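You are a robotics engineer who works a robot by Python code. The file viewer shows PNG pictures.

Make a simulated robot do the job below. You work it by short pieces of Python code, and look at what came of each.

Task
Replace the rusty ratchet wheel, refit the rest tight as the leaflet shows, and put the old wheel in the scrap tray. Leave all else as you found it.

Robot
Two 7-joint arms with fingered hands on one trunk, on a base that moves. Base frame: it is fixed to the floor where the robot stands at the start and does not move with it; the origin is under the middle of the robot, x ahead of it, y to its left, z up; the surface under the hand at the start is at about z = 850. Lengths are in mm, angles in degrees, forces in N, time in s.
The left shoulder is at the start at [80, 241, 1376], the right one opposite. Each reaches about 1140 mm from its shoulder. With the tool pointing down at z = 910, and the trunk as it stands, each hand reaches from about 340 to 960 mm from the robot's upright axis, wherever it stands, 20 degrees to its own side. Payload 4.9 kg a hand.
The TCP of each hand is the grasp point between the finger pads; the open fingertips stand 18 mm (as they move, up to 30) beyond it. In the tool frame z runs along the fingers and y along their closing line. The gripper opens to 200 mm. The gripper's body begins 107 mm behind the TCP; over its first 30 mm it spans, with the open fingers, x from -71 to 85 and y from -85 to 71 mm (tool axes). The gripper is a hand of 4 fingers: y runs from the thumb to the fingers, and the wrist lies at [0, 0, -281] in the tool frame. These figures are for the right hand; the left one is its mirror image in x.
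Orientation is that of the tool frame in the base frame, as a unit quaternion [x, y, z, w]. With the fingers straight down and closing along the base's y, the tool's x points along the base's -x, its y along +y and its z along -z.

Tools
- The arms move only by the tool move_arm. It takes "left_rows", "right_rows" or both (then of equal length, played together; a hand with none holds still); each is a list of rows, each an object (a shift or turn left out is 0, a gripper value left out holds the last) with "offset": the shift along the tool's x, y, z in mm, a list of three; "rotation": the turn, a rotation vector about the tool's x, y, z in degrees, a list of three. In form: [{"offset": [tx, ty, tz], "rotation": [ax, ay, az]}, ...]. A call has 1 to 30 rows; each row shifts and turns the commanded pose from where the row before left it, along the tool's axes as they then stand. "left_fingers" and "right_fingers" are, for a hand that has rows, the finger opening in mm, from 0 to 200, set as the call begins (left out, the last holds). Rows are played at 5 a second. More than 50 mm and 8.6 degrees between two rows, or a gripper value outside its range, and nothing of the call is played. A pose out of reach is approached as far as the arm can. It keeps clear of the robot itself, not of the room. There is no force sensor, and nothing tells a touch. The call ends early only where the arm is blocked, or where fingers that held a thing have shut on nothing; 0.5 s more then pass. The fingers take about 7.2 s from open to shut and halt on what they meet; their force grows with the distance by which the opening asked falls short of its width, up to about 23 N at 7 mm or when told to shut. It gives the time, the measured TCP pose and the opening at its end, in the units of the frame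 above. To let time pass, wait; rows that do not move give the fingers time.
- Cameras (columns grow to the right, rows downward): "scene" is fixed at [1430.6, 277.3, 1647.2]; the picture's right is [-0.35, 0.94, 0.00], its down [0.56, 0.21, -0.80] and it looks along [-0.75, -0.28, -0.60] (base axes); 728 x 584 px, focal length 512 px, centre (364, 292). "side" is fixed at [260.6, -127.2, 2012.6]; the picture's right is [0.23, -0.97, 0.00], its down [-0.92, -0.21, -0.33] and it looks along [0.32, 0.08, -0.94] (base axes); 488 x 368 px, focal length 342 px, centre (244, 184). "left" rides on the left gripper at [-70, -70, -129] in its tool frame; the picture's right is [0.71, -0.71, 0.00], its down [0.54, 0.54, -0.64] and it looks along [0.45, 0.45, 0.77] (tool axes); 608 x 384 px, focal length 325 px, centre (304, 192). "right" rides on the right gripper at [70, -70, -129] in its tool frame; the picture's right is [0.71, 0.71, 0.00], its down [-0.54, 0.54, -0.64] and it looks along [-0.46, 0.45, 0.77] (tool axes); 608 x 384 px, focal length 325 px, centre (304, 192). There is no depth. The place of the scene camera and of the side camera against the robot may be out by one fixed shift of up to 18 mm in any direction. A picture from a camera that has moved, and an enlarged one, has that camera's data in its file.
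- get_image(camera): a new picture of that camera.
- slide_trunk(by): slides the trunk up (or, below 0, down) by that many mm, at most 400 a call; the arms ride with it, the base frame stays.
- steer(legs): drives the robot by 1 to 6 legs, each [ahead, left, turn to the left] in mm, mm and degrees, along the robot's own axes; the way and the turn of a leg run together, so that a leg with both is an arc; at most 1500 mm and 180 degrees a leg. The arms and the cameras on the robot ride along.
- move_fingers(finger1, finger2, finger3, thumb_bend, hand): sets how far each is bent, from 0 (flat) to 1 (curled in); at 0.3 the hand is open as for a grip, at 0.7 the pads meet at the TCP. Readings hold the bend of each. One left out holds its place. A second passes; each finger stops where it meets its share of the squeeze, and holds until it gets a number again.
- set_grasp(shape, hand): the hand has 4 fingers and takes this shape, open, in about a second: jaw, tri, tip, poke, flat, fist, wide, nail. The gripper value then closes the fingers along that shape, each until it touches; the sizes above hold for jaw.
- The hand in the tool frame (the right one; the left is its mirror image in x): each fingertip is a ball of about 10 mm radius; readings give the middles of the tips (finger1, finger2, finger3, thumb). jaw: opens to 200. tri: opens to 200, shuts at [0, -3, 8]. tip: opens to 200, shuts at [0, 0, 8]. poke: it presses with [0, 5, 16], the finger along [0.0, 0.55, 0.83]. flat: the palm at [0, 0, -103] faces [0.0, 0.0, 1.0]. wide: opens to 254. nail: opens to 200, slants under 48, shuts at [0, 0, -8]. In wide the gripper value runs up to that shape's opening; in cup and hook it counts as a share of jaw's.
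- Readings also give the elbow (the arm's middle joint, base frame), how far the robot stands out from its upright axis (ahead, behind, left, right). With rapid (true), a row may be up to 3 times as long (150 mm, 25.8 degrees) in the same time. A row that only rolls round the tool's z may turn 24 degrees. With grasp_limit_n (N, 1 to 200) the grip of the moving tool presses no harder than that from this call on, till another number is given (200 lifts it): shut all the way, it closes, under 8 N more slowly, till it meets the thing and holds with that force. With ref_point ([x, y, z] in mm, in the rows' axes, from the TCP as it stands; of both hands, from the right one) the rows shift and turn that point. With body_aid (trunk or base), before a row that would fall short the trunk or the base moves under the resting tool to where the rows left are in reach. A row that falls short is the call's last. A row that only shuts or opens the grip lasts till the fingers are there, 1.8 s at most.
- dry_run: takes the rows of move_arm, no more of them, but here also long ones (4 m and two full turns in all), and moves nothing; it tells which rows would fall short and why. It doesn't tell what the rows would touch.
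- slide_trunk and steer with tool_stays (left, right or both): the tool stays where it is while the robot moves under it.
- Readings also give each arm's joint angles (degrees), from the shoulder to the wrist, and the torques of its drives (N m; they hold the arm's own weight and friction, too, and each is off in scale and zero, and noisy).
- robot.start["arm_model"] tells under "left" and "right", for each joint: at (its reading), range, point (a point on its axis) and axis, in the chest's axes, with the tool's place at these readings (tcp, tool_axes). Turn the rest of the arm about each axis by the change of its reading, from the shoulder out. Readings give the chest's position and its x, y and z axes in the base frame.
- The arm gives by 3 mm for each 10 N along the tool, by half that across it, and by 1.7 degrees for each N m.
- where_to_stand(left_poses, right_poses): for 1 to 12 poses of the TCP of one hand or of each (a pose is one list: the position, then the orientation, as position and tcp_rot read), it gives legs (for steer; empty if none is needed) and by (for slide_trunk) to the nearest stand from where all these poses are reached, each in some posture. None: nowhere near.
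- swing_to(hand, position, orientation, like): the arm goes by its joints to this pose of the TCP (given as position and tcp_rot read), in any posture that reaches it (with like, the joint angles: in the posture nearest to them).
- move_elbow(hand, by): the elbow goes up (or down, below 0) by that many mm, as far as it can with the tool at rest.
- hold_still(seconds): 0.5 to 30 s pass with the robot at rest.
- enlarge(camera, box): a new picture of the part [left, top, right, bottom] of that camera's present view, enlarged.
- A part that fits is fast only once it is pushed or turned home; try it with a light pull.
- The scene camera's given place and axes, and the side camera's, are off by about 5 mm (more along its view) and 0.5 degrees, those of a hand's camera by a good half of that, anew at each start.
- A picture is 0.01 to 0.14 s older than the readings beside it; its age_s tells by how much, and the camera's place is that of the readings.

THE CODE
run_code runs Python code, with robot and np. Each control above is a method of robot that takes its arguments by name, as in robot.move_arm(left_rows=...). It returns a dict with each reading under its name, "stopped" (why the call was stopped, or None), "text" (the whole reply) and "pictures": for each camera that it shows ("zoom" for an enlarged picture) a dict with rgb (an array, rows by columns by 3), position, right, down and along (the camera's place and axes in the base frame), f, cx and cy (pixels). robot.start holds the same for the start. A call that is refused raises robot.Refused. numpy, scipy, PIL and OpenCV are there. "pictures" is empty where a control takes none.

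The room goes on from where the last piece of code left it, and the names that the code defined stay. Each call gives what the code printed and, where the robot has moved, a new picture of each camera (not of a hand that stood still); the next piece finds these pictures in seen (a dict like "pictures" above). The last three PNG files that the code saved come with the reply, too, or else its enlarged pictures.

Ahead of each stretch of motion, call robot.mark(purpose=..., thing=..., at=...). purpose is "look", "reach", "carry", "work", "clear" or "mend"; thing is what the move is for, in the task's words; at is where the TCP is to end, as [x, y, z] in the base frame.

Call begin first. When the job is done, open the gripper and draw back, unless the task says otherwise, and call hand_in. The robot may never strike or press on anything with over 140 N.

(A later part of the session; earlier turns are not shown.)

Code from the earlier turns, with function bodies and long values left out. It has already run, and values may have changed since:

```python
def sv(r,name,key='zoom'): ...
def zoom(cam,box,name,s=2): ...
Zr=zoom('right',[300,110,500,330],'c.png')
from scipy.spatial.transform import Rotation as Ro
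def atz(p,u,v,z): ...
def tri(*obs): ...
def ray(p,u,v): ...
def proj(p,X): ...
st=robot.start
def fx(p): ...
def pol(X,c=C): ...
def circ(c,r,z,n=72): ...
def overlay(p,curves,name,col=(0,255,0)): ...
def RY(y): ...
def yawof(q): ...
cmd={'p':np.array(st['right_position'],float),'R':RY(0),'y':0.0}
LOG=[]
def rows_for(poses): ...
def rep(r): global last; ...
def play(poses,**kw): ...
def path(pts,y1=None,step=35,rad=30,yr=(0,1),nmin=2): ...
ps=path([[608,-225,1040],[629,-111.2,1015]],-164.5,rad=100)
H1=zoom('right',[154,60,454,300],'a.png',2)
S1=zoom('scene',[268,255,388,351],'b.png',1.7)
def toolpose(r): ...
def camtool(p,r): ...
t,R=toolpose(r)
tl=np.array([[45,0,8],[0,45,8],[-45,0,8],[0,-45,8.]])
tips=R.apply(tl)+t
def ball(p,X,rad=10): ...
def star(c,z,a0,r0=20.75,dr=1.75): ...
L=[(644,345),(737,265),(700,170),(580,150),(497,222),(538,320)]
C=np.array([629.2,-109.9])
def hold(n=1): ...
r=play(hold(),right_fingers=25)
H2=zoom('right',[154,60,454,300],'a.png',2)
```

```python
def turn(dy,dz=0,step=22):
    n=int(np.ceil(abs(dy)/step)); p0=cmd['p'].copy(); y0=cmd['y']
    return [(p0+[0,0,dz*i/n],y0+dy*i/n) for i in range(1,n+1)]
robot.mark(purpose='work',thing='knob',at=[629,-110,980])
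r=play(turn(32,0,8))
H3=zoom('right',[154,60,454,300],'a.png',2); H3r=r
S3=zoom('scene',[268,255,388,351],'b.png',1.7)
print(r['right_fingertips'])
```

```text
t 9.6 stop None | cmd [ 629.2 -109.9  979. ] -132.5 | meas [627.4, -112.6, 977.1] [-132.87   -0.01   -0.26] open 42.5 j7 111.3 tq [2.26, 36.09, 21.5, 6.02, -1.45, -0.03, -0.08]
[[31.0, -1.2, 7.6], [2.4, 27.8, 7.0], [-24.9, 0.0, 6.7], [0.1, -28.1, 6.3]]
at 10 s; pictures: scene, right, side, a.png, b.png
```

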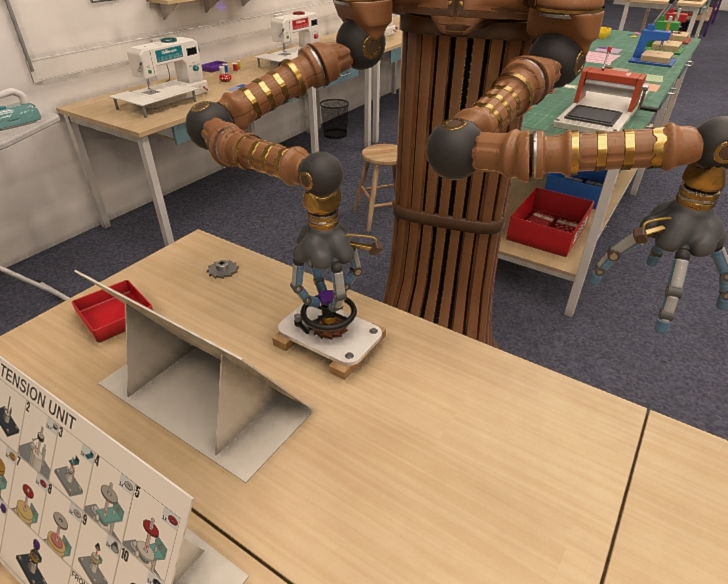

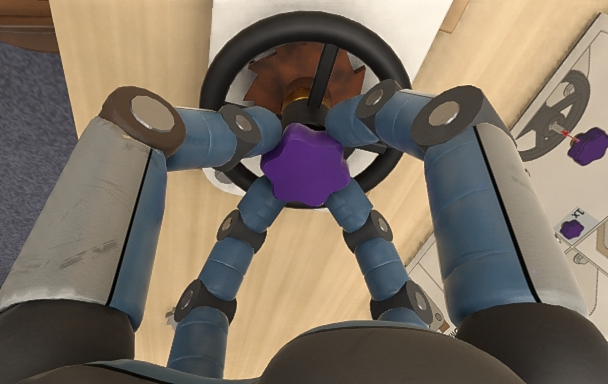

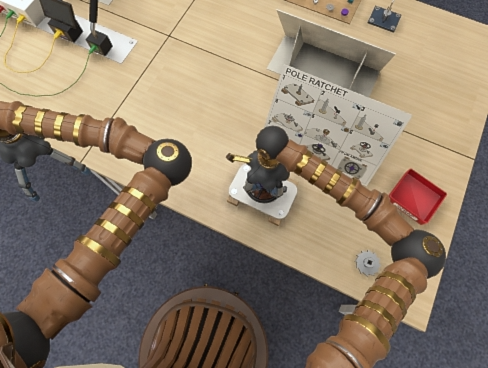

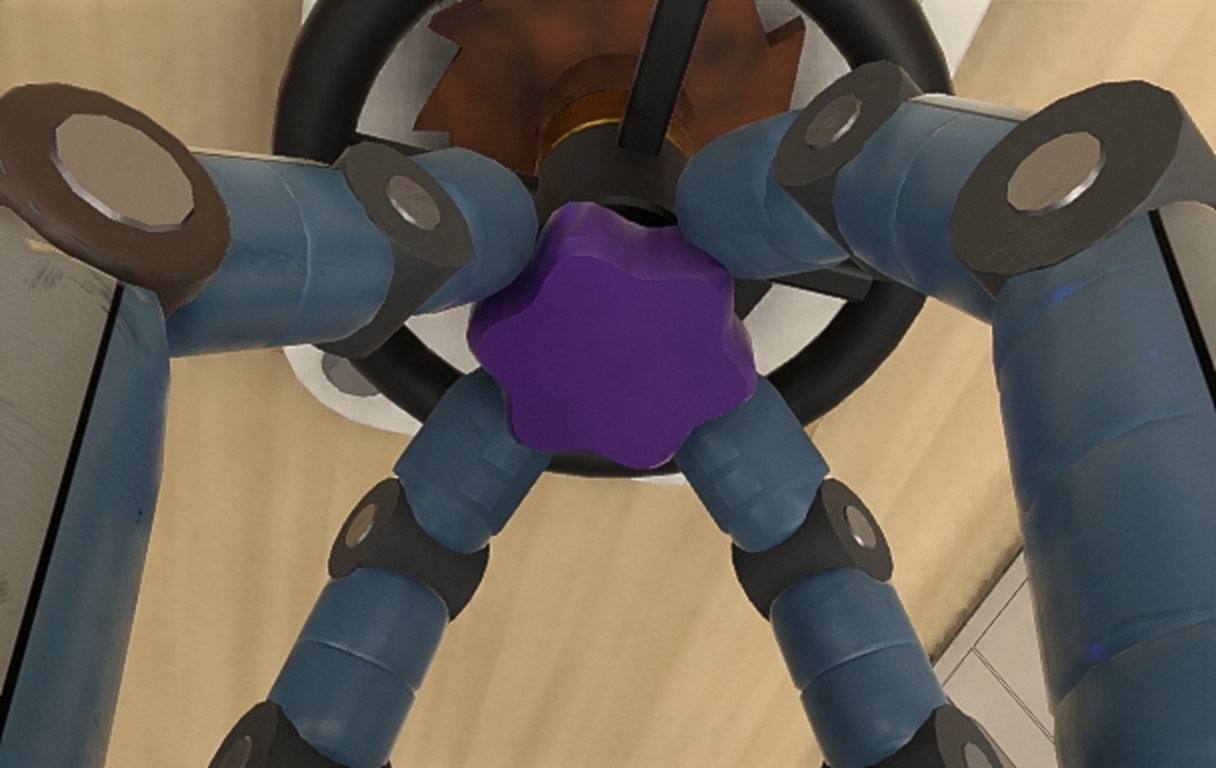

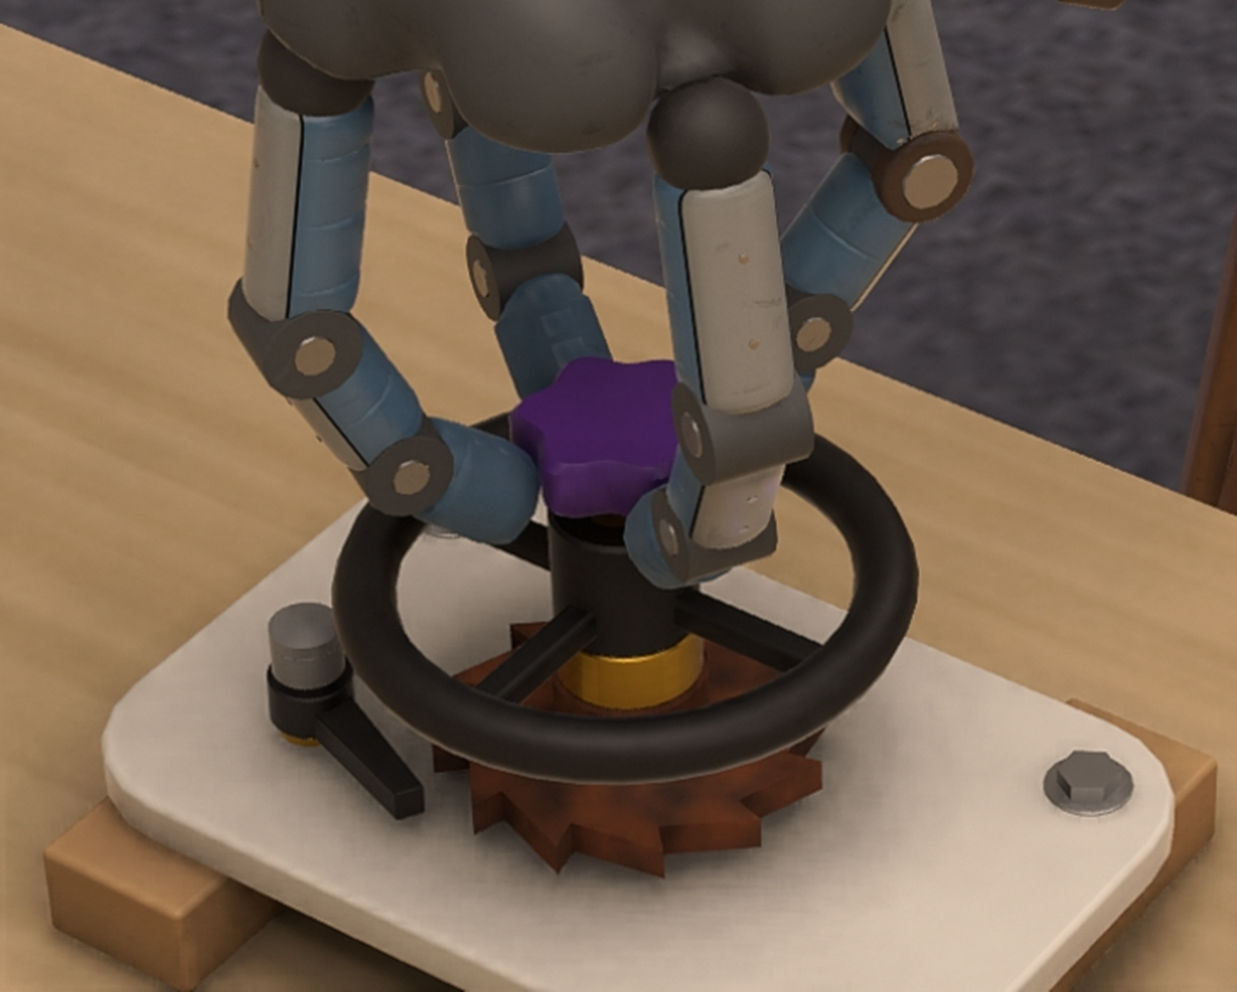

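```python
for c,y,q in LOG: print(c,y,q['right_position'],q['chest position'],q['chest axes'][2],q['right_joint angles'],q['left_position'], list(q['pictures']), camtool(q['pictures']['right'],q)[0] if 'right' in q['pictures'] else None)
print(camtool(H3,r)[0], camtool(seen['right'],r)[0]); print(r['text'])
```

```text
[ 629.  -111.2 1015. ] -164.5 [627.7, -109.1, 1015.2] [6.1, 0.9, 1376.2] [0.005, -0.0002, 1.0] [39.0, 72.1, -85.9, 109.9, 74.1, -99.5, 143.6] [506.4, 517.0, 1078.5] [] None
[ 629.2 -109.9  979. ] -164.5 [630.4, -109.0, 978.6] [6.1, 0.8, 1376.1] [0.005, -0.0003, 1.0] [39.5, 70.2, -88.9, 108.5, 71.3, -97.0, 142.3] [506.4, 516.9, 1078.5] [] None
[ 629.2 -109.9  979. ] -164.5 [629.5, -110.2, 978.5] [7.7, 0.4, 1375.4] [0.0054, -0.0002, 1.0] [39.5, 70.1, -89.0, 108.6, 71.2, -96.9, 142.5] [506.6, 517.1, 1078.4] [] None
[ 629.2 -109.9  979. ] -132.5 [627.4, -112.6, 977.1] [7.4, 0.0, 1375.8] [0.0052, -0.0004, 1.0] [39.7, 73.2, -91.5, 108.6, 73.6, -93.8, 111.3] [506.3, 516.6, 1078.6] [] None
[  70.21  -70.13 -128.9 ] [  70.21  -70.13 -128.9 ]
clock: 9.6
left_position: [506.3, 516.6, 1078.6]
left_tcp_rot: [0.0, 1.0, 0.001, -0.001]
left_opening: 199.4
left_shape: jaw
left_bend: [0.3, 0.3, 0.3, 0.3]
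left_fingertips: [[-110.0, 0.0, 7.8], [-0.2, 110.0, 7.9], [109.8, -0.7, 7.5], [0.9, -109.2, 8.3]]
left_joint angles: [-22.9, 79.2, 84.7, 119.9, -82.9, -99.8, -5.9]
left_joint torques: [-4.15, 28.69, -13.0, 1.6, 0.22, 0.07, 0.34]
left_elbow: [501.5, 110.8, 1295.4]
right_position: [627.4, -112.6, 977.1]
right_tcp_rot: [0.917, 0.4, -0.001, -0.002]
right_opening: 42.5
right_shape: jaw
right_bend: [0.62, 0.63, 0.65, 0.62]
right_fingertips: [[31.0, -1.2, 7.6], [2.4, 27.8, 7.0], [-24.9, 0.0, 6.7], [0.1, -28.1, 6.3]]
right_joint angles: [39.7, 73.2, -91.5, 108.6, 73.6, -93.8, 111.3]
right_joint torques: [2.26, 36.09, 21.5, 6.02, -1.45, -0.03, -0.08]
right_elbow: [436.1, -483.6, 1242.9]
right joints allow a turn about the tool's z of: [70.0, -280.0]
trunk travel left (down, up): [-393.0, 447.0]
robot x, y, heading: [-1.7, -0.4, -0.0]
stands out: [702.0, 300.0, 638.0, 561.0]
chest position: [7.4, 0.0, 1375.8]
chest axes: [[1.0, -0.0003, -0.0052], [0.0003, 1.0, 0.0004], [0.0052, -0.0004, 1.0]]
at 10 s; pictures: none, as the robot has not moved
```

```python
cmd['p']=np.array([627.6,-112.0,978.0])
C=np.array([629.0,-110.0])
ps=[(np.array([*C,978.0]),cmd['y']+8)]
ps+=[(np.array([*C,978.0+1.2*i/12]),cmd['y']+8+260*i/12) for i in range(1,13)]
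try:
    r=play(ps)
except robot.Refused as e:
    print(e); r=play(ps,rapid=True)
SHOTS=[]
def look(hb=[154,60,454,300],sb=[268,255,388,351]):
    global H,S
    H=zoom('right',hb,'a.png',2); S=zoom('scene',sb,'b.png',1.7)
    F=robot.get_image(camera='right')['pictures']['right']
    SHOTS.append(dict(H=H,S=S,F=F,r=last,cmd=cmd['p'].copy(),y=cmd['y']))
    t,R=toolpose(last); print('shot',len(SHOTS)-1,'tcp by camera',H['position']-R.apply([70,-70,-129]),'tips',last['right_fingertips'])
look()
```

```text
t 12.8 stop None | cmd [ 629.  -110.   979.2] 135.5 | meas [629.6, -108.8, 979.3] [135.59  -0.13   0.3 ] open 41.9 j7 -153.6 tq [3.53, 38.12, 20.55, -1.94, -2.23, -0.89, 0.02]
shot 0 tcp by camera [ 627.64 -108.3   977.92] tips [[30.3, 0.4, 7.2], [0.9, 27.6, 7.8], [-26.0, 0.2, 5.5], [0.3, -27.0, 7.5]]
at 13 s; pictures: scene, right, side, a.png, b.png
```

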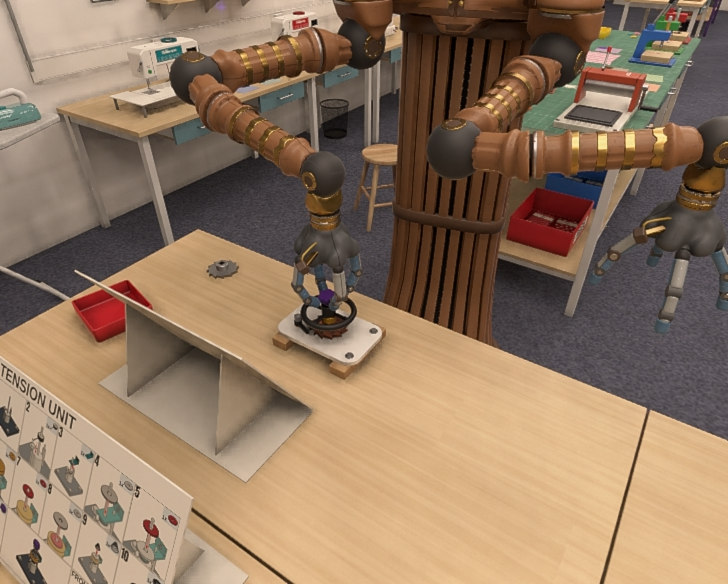

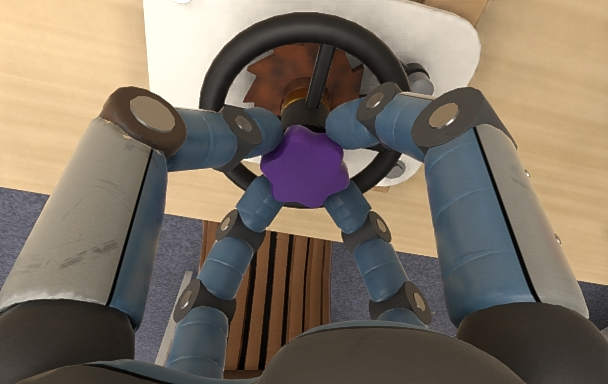

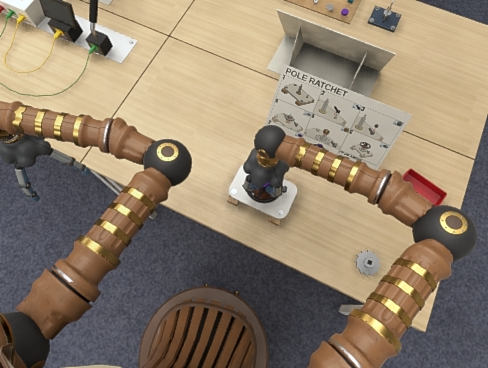

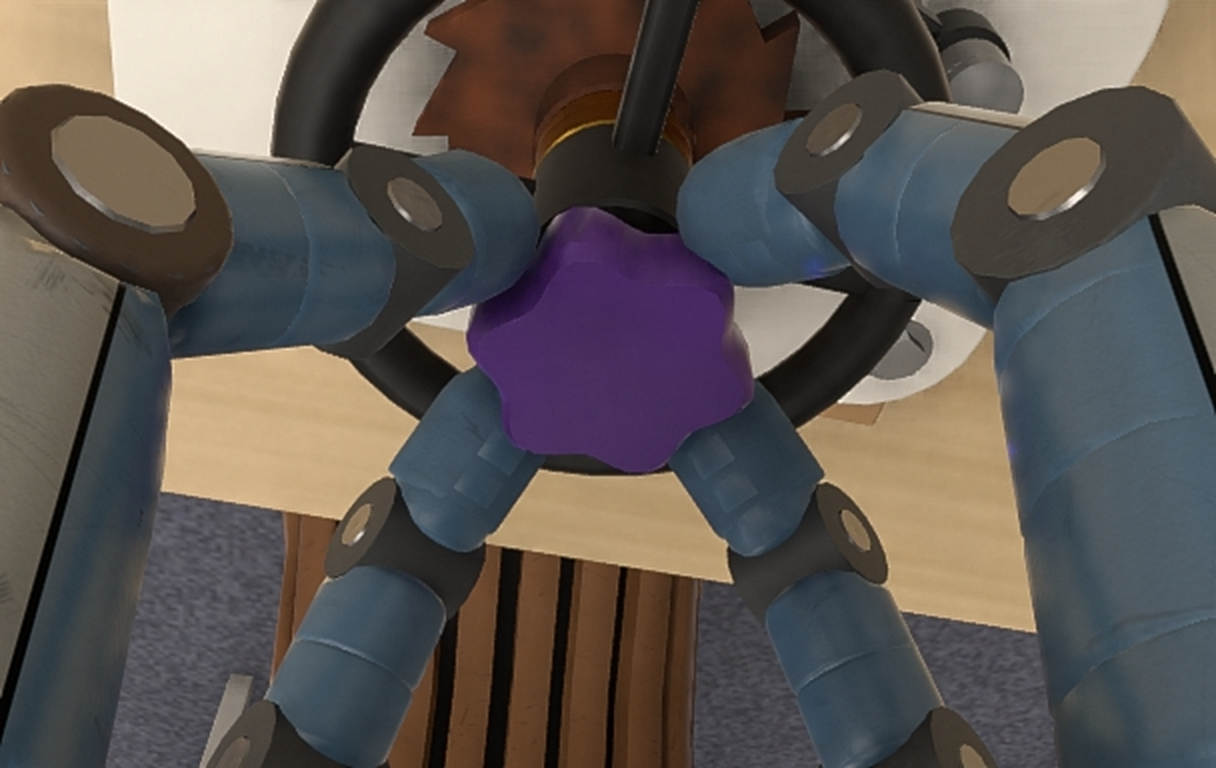

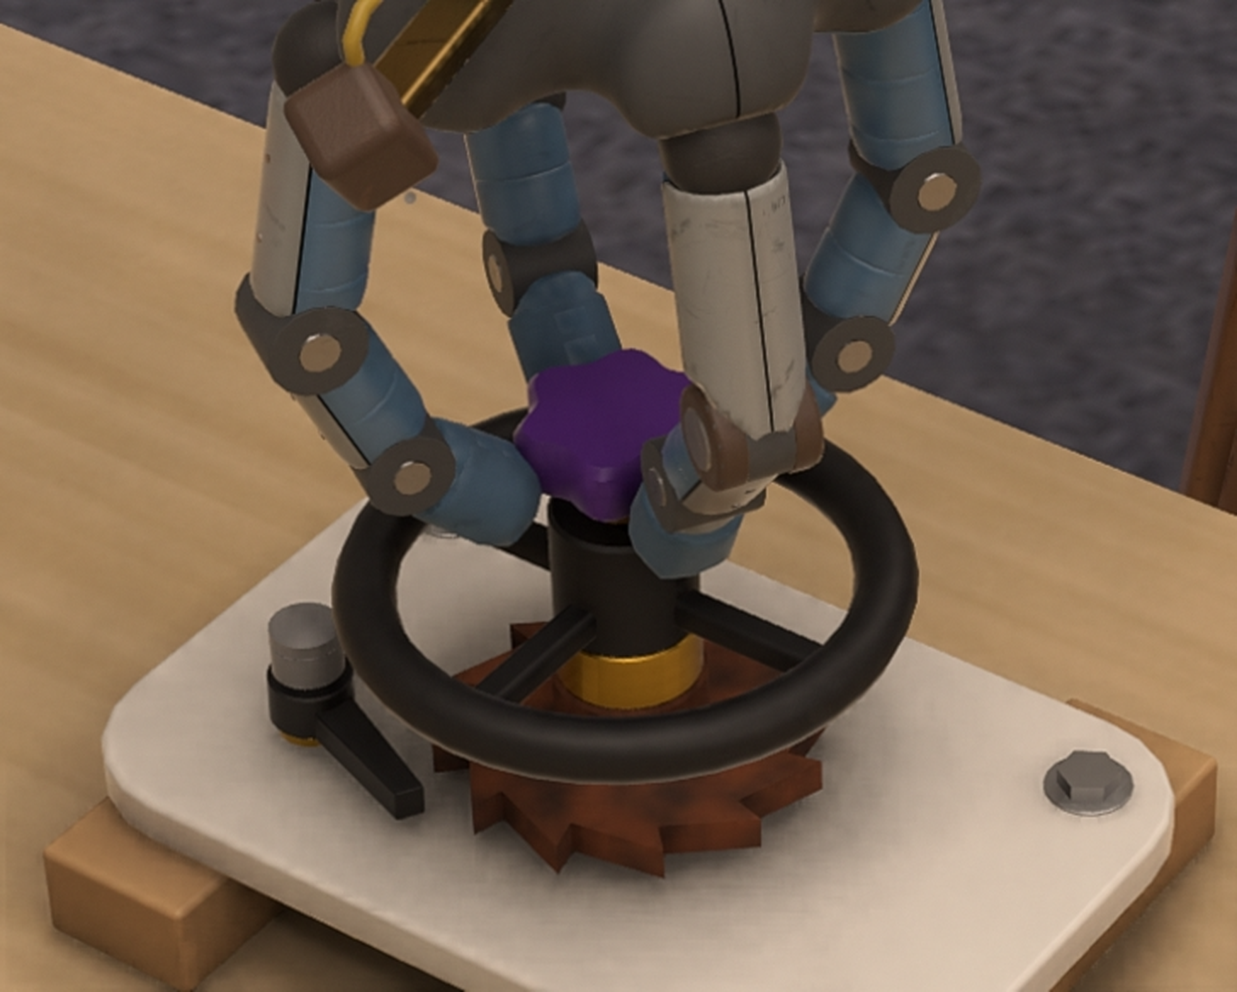

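```python
def est():
    t,R=toolpose(last); F=robot.get_image(camera='right')['pictures']['right']
    return (t+F['position']-R.apply([69,-70.5,-127.6]))/2
def rewind(y1,p1):
    play(hold(),right_fingers=58)
    e=est(); cmd['p']=0.5*cmd['p']+0.5*e; print('est',e)
    y0=cmd['y']; s=np.sign(y1-y0); n=int(np.ceil((abs(y1-y0)-8)/23))
    play([(np.array(p1,float),y0+8*s)]+[(np.array(p1,float),y0+8*s+(y1-y0-8*s)*i/n) for i in range(1,n+1)])
    print('est',est())
rewind(-178,[*C,980.5])
Sa=zoom('scene',[268,255,388,351],'c.png',1.7); look()
play(hold(),right_fingers=25)
r=play(turn(322,3.0,23.5))
look()
```

```text
t 14.9 stop None | cmd [ 629.  -110.   979.2] 135.5 | meas [630.6, -109.2, 979.3] [135.33  -0.17   0.19] open 58.7 j7 -153.4 tq [0.99, 33.6, 16.69, 0.86, -0.37, -0.51, 0.0]
est [ 629.4  -109.64  980.57]
t 18.5 stop None | cmd [ 629.  -110.   980.5] -178.0 | meas [631.1, -109.5, 979.3] [-178.17    0.12   -0.23] open 58.8 j7 155.4 tq [1.38, 31.78, 15.66, 7.22, -0.39, -0.39, -0.07]
est [ 631.42 -109.78  980.29]
shot 1 tcp by camera [ 630.73 -109.58  979.88] tips [[39.5, -0.3, 7.6], [0.1, 38.9, 7.9], [-38.7, 0.6, 8.5], [1.3, -38.4, 8.3]]
t 19.8 stop None | cmd [ 629.  -110.   980.5] -178.0 | meas [631.1, -109.2, 978.2] [-177.82    0.     -0.11] open 36.3 j7 155.1 tq [0.66, 32.71, 16.63, 6.79, -0.31, -0.24, -0.07]
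t 23.2 stop None | cmd [ 629.  -110.   983.5] 144.0 | meas [630.9, -109.7, 980.9] [144.36  -0.18   0.18] open 37.1 j7 -162.3 tq [0.3, 35.64, 19.98, 1.96, -0.08, -0.25, -0.03]
shot 2 tcp by camera [ 629.95 -110.29  980.34] tips [[27.0, 0.3, 8.5], [1.6, 28.2, 7.4], [-26.5, 0.5, 7.1], [-0.1, -26.5, 7.0]]
at 23 s; pictures: scene, right, side, c.png, a.png, b.png
```

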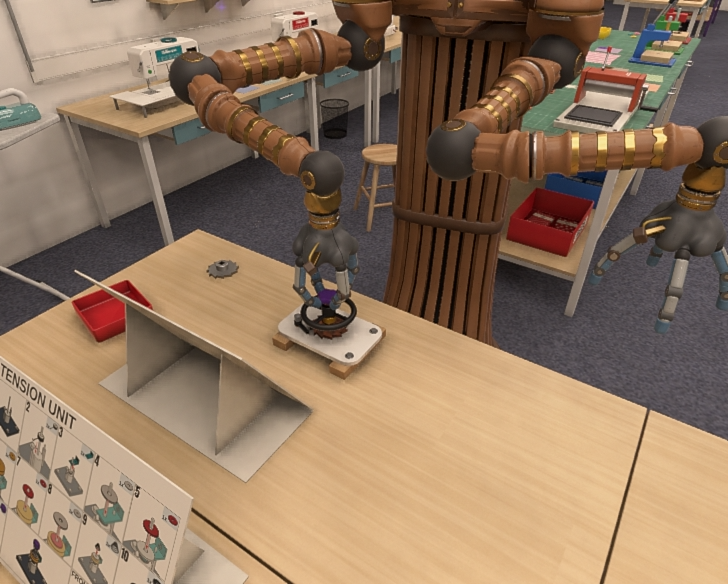

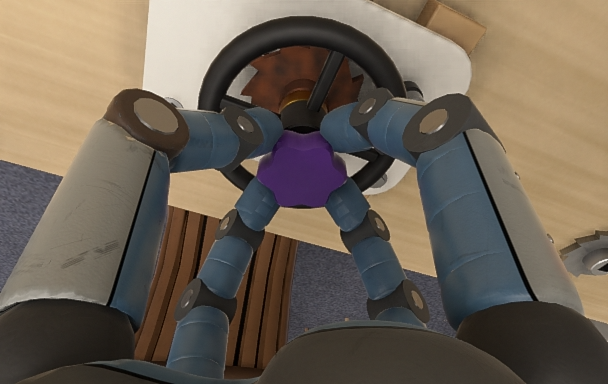

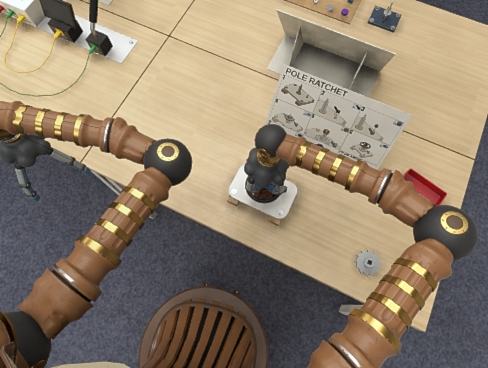

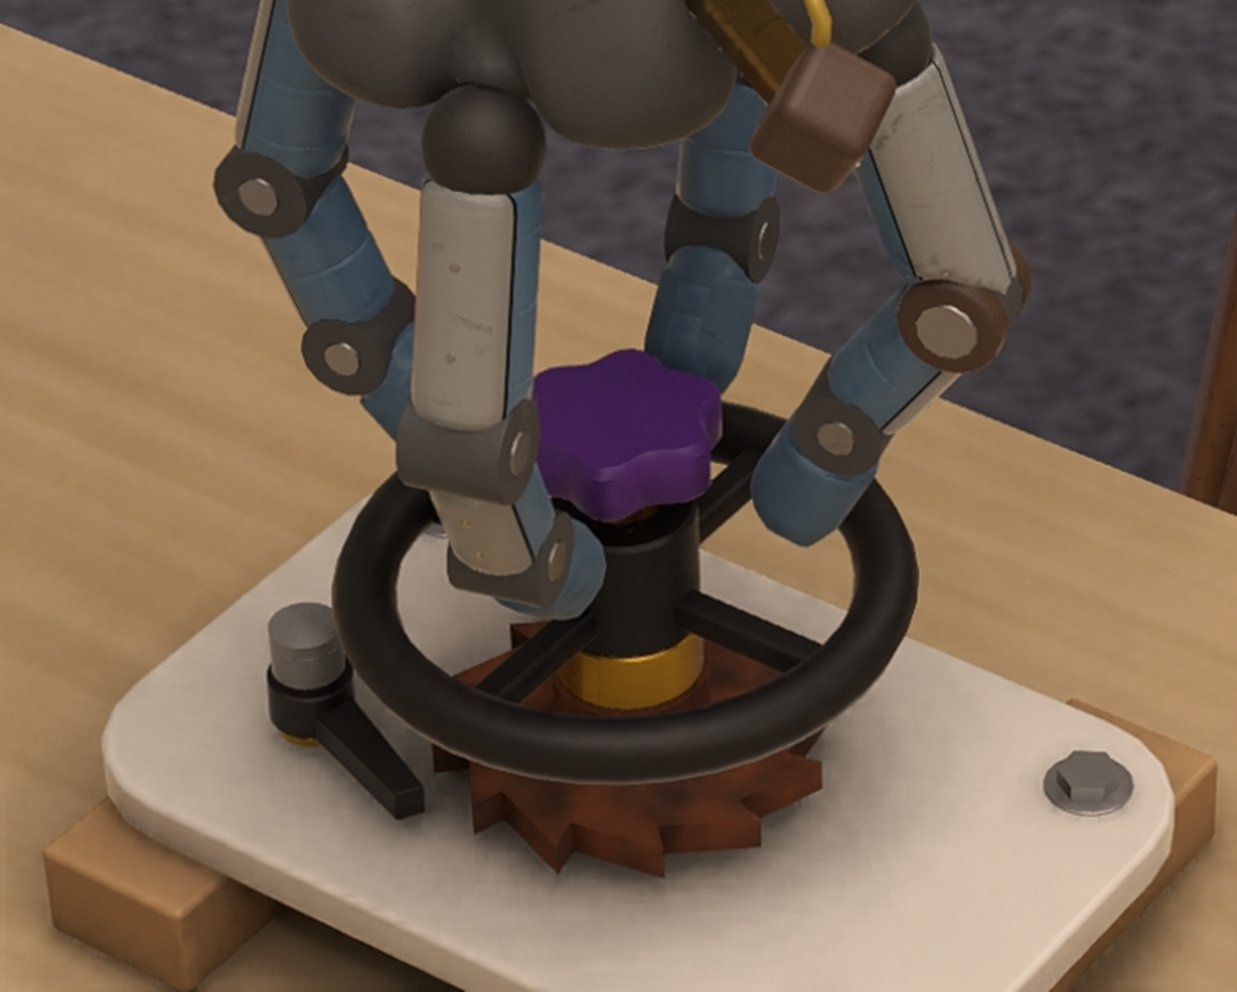

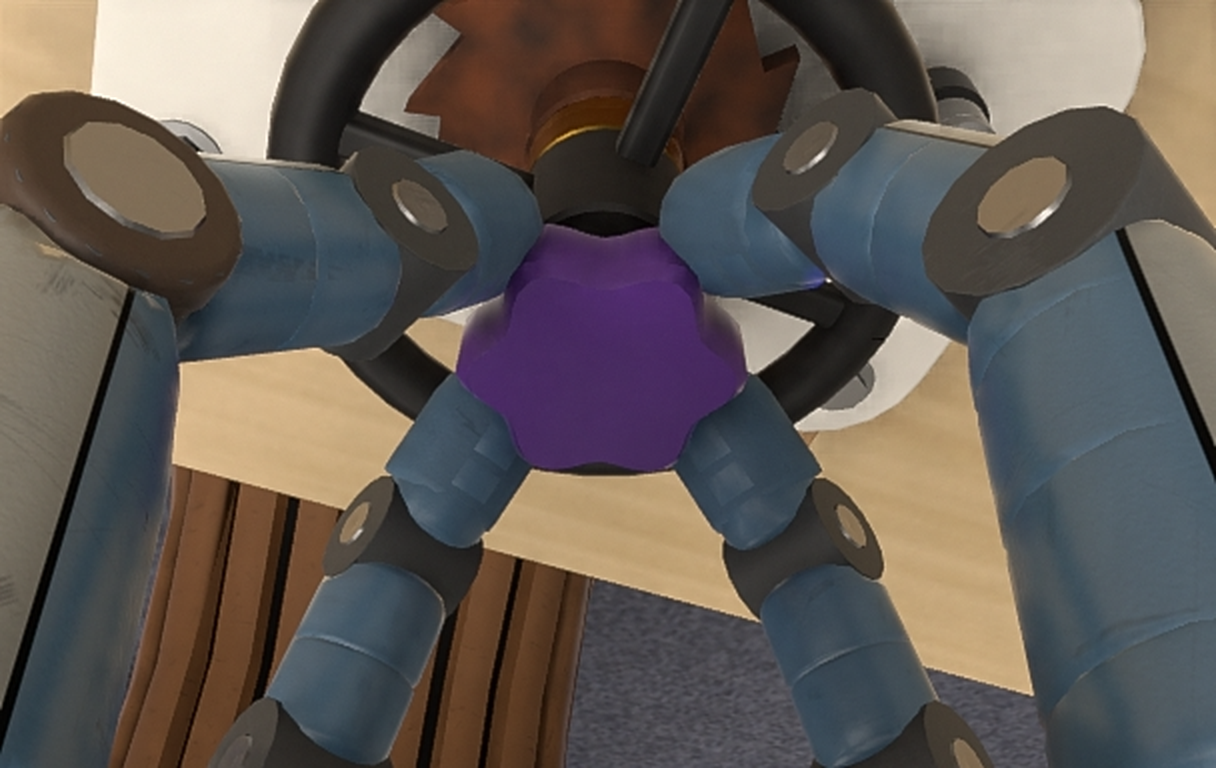

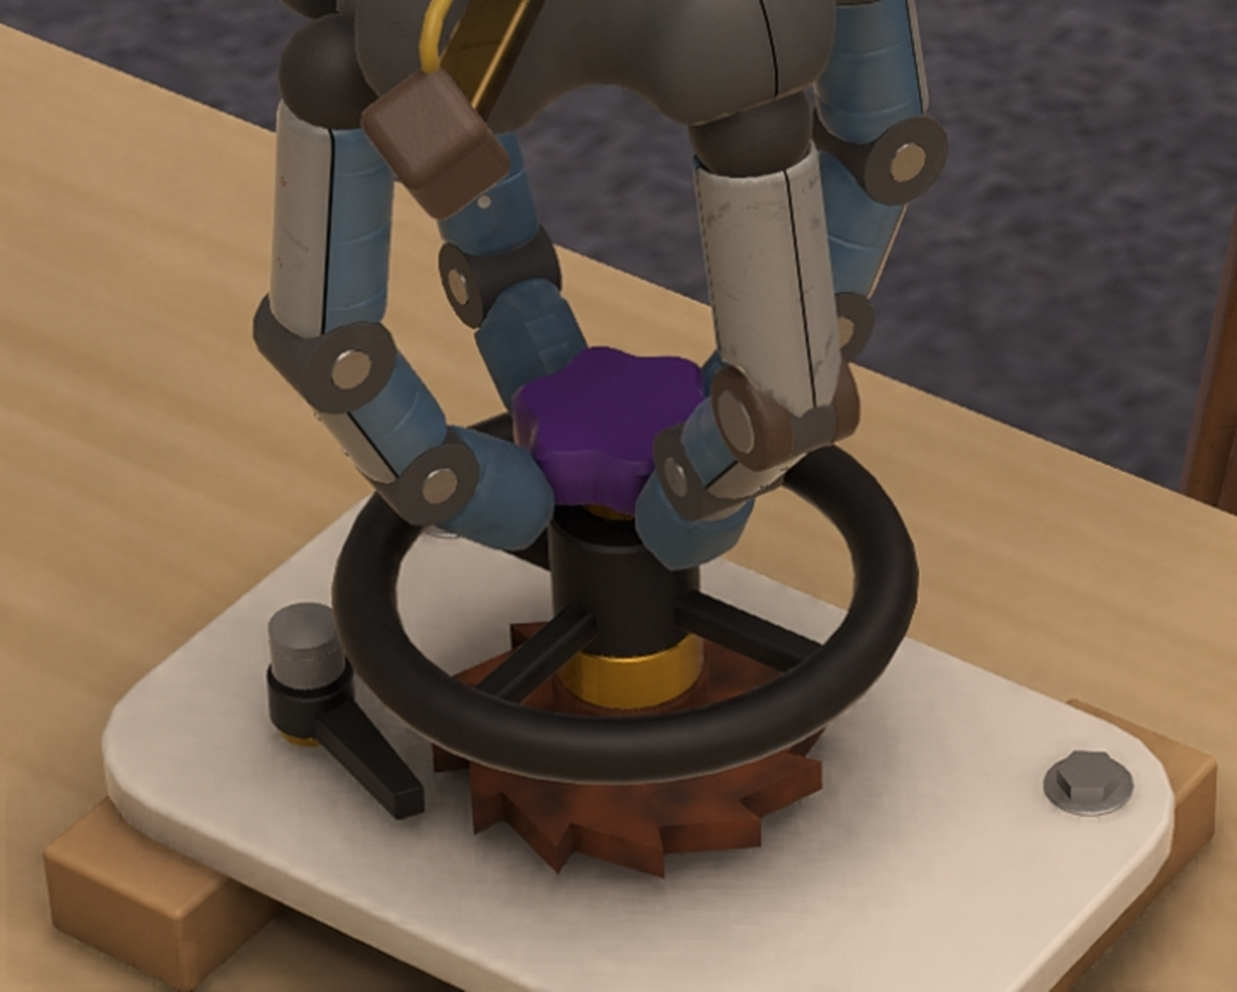

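```python
C=np.array([630.2,-109.8])
def rewind(y1,p1):
    play(hold(),right_fingers=55)
    e=est(); cmd['p']=0.3*cmd['p']+0.7*e; print('est',e)
    y0=cmd['y']; s=np.sign(y1-y0); n=int(np.ceil((abs(y1-y0)-8)/23.5))
    play([(np.array(p1,float),y0+8*s)]+[(np.array(p1,float),y0+8*s+(y1-y0-8*s)*i/n) for i in range(1,n+1)])
    print('est',est())
rewind(-178,[*C,982.0])
look()
play(hold(),right_fingers=25)
r=play(turn(322,3.5,23.5))
look()
```

```text
t 24.7 stop None | cmd [ 629.  -110.   983.5] 144.0 | meas [630.0, -109.5, 983.1] [143.89  -0.04   0.25] open 55.9 j7 -162.1 tq [1.58, 33.31, 16.34, 1.37, -0.3, -0.47, -0.02]
est [ 629.25 -109.8   983.18]
t 28.4 stop None | cmd [ 630.2 -109.8  982. ] -178.0 | meas [631.0, -109.4, 982.2] [-178.28   -0.23    0.11] open 56.1 j7 155.7 tq [1.13, 32.25, 15.56, 6.44, -0.3, -0.64, -0.11]
est [ 630.97 -110.    982.06]
shot 3 tcp by camera [ 629.92 -110.13  980.52] tips [[36.2, -0.7, 8.4], [0.1, 36.9, 8.0], [-37.9, -0.4, 7.8], [0.1, -37.1, 7.4]]
t 30.2 stop None | cmd [ 630.2 -109.8  982. ] -178.0 | meas [631.3, -109.9, 979.4] [-177.82   -0.      0.23] open 42.0 j7 155.4 tq [0.26, 35.36, 20.54, 8.86, -0.46, -0.13, -0.07]
t 33.7 stop None | cmd [ 630.2 -109.8  985.5] 144.0 | meas [630.9, -109.5, 981.3] [144.25   0.18   0.18] open 41.4 j7 -162.0 tq [0.21, 37.76, 23.57, 1.57, -0.88, 0.99, -0.11]
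shot 4 tcp by camera [ 629.08 -110.29  981.01] tips [[27.0, -0.3, 7.5], [1.0, 27.9, 7.1], [-29.1, -0.6, 7.1], [0.7, -26.6, 6.0]]
at 34 s; pictures: scene, right, side, a.png, b.png
```

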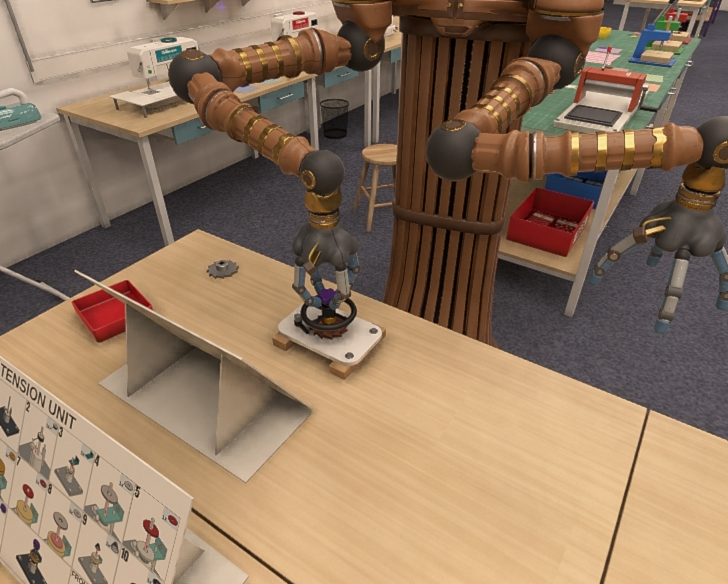

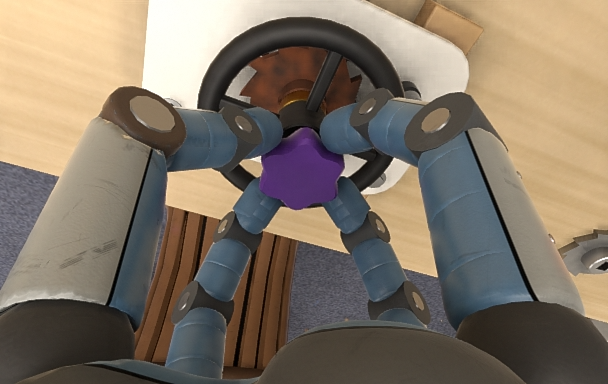

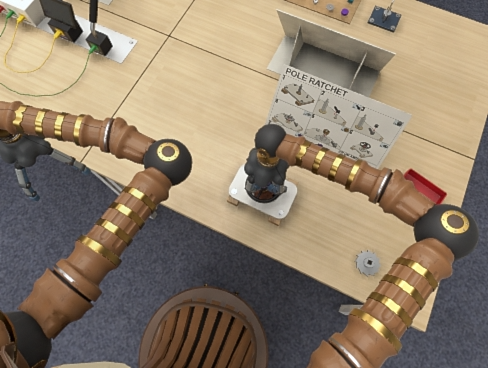

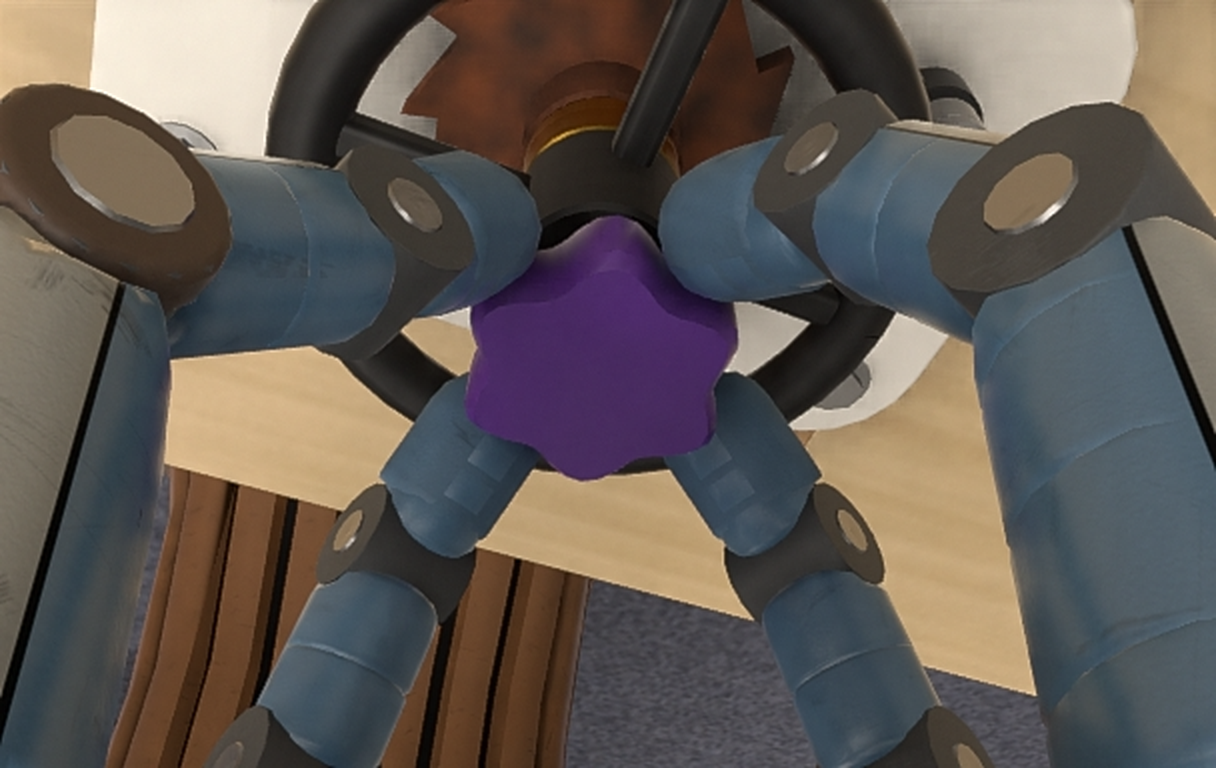

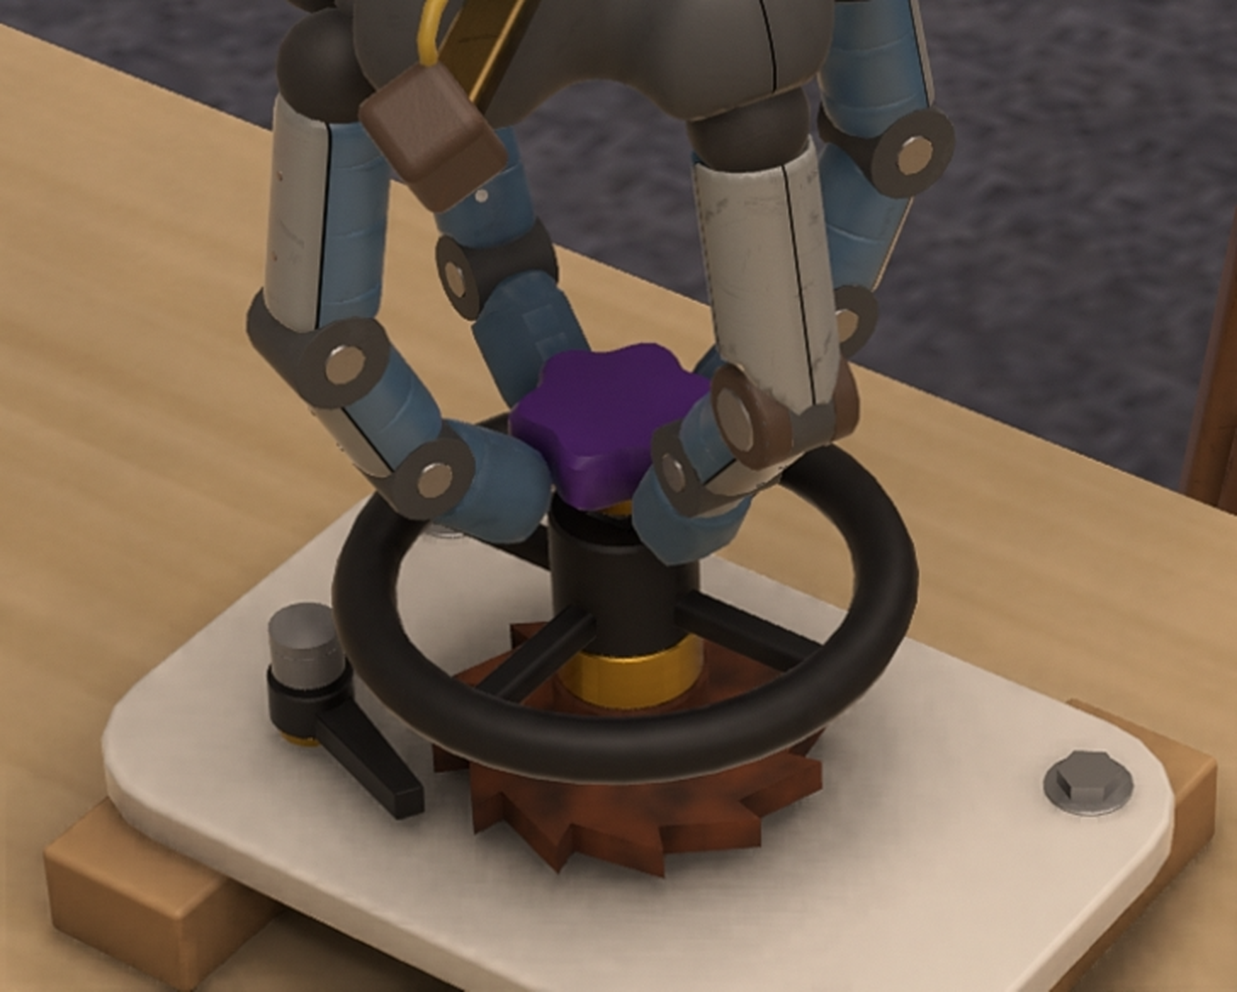

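```python
C=np.array([629.8,-109.8]); total=944
def load(r): return r['right_joint torques'][1]+r['right_joint torques'][2]
zk=983.3
for k in range(2):
    rewind(-178,[*C,zk]); look()
    play(hold(),right_fingers=25)
    r=play(turn(322,2.8,23.5)); total+=322; zk+=0.9
    look(); print('total',total,'load',load(r))
    if load(r)<54: break
```

```text
t 35.7 stop None | cmd [ 630.2 -109.8  985.5] 144.0 | meas [632.7, -110.5, 984.1] [144.     0.11  -0.04] open 55.5 j7 -162.0 tq [1.22, 33.28, 16.36, 0.94, -0.37, -0.48, -0.05]
est [ 632.34 -110.58  984.31]
t 39.3 stop None | cmd [ 629.8 -109.8  983.3] -178.0 | meas [630.2, -108.1, 982.9] [-178.05   -0.23    0.11] open 55.5 j7 155.8 tq [1.96, 32.44, 15.5, 7.01, -0.36, -0.38, 0.01]
est [ 629.57 -108.78  983.01]
shot 5 tcp by camera [ 627.91 -109.01  981.72] tips [[36.7, -0.5, 7.8], [0.3, 36.4, 7.7], [-36.8, 0.1, 8.2], [-0.2, -36.9, 8.1]]
t 40.5 stop None | cmd [ 629.8 -109.8  983.3] -178.0 | meas [629.0, -108.7, 981.9] [-177.71   -0.12    0.23] open 41.6 j7 155.4 tq [1.04, 33.11, 18.97, 7.49, -0.43, 0.17, -0.02]
t 43.9 stop None | cmd [ 629.8 -109.8  986.1] 144.0 | meas [630.6, -109.0, 982.4] [144.25  -0.     0.36] open 41.4 j7 -162.0 tq [1.03, 37.37, 22.46, 2.06, -0.37, 0.02, -0.09]
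shot 6 tcp by camera [ 628.31 -108.57  982.25] tips [[29.0, -0.9, 6.8], [0.7, 28.5, 6.5], [-27.1, 0.1, 6.8], [-0.2, -26.6, 7.3]]
total 1266 load 59.83
t 45.4 stop None | cmd [ 629.8 -109.8  986.1] 144.0 | meas [630.8, -108.4, 986.7] [144.    -0.11   0.4 ] open 54.6 j7 -161.9 tq [1.08, 33.44, 16.41, 1.08, -0.3, -0.54, -0.03]
est [ 629.66 -109.32  986.66]
t 49.1 stop None | cmd [ 629.8 -109.8  984.2] -178.0 | meas [630.7, -108.1, 983.9] [-178.4    -0.34   -0.  ] open 55.2 j7 156.9 tq [0.75, 32.46, 15.93, 6.25, -0.36, -0.47, -0.07]
est [ 630.07 -108.91  983.86]
shot 7 tcp by camera [ 628.41 -109.24  982.42] tips [[36.2, -0.1, 8.4], [-0.2, 36.3, 8.1], [-36.0, -0.1, 7.8], [0.0, -36.1, 8.2]]
t 50.7 stop None | cmd [ 629.8 -109.8  984.2] -178.0 | meas [630.0, -109.8, 981.9] [-177.94   -0.23   -0.  ] open 39.3 j7 156.5 tq [0.12, 35.48, 20.58, 8.35, 0.23, -0.37, 0.02]
t 54.2 stop None | cmd [ 629.8 -109.8  987. ] 144.0 | meas [630.2, -108.2, 987.8] [144.25  -0.14  -0.07] open 39.3 j7 -162.2 tq [-0.54, 33.7, 16.6, 1.6, -0.18, -0.22, -0.07]
shot 8 tcp by camera [ 627.53 -109.69  987.49] tips [[28.4, -0.4, 6.5], [1.5, 28.1, 7.2], [-27.4, -0.7, 7.3], [0.4, -27.2, 6.2]]
total 1588 load 50.300000000000004
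at 54 s; pictures: scene, right, side, a.png, b.png
```

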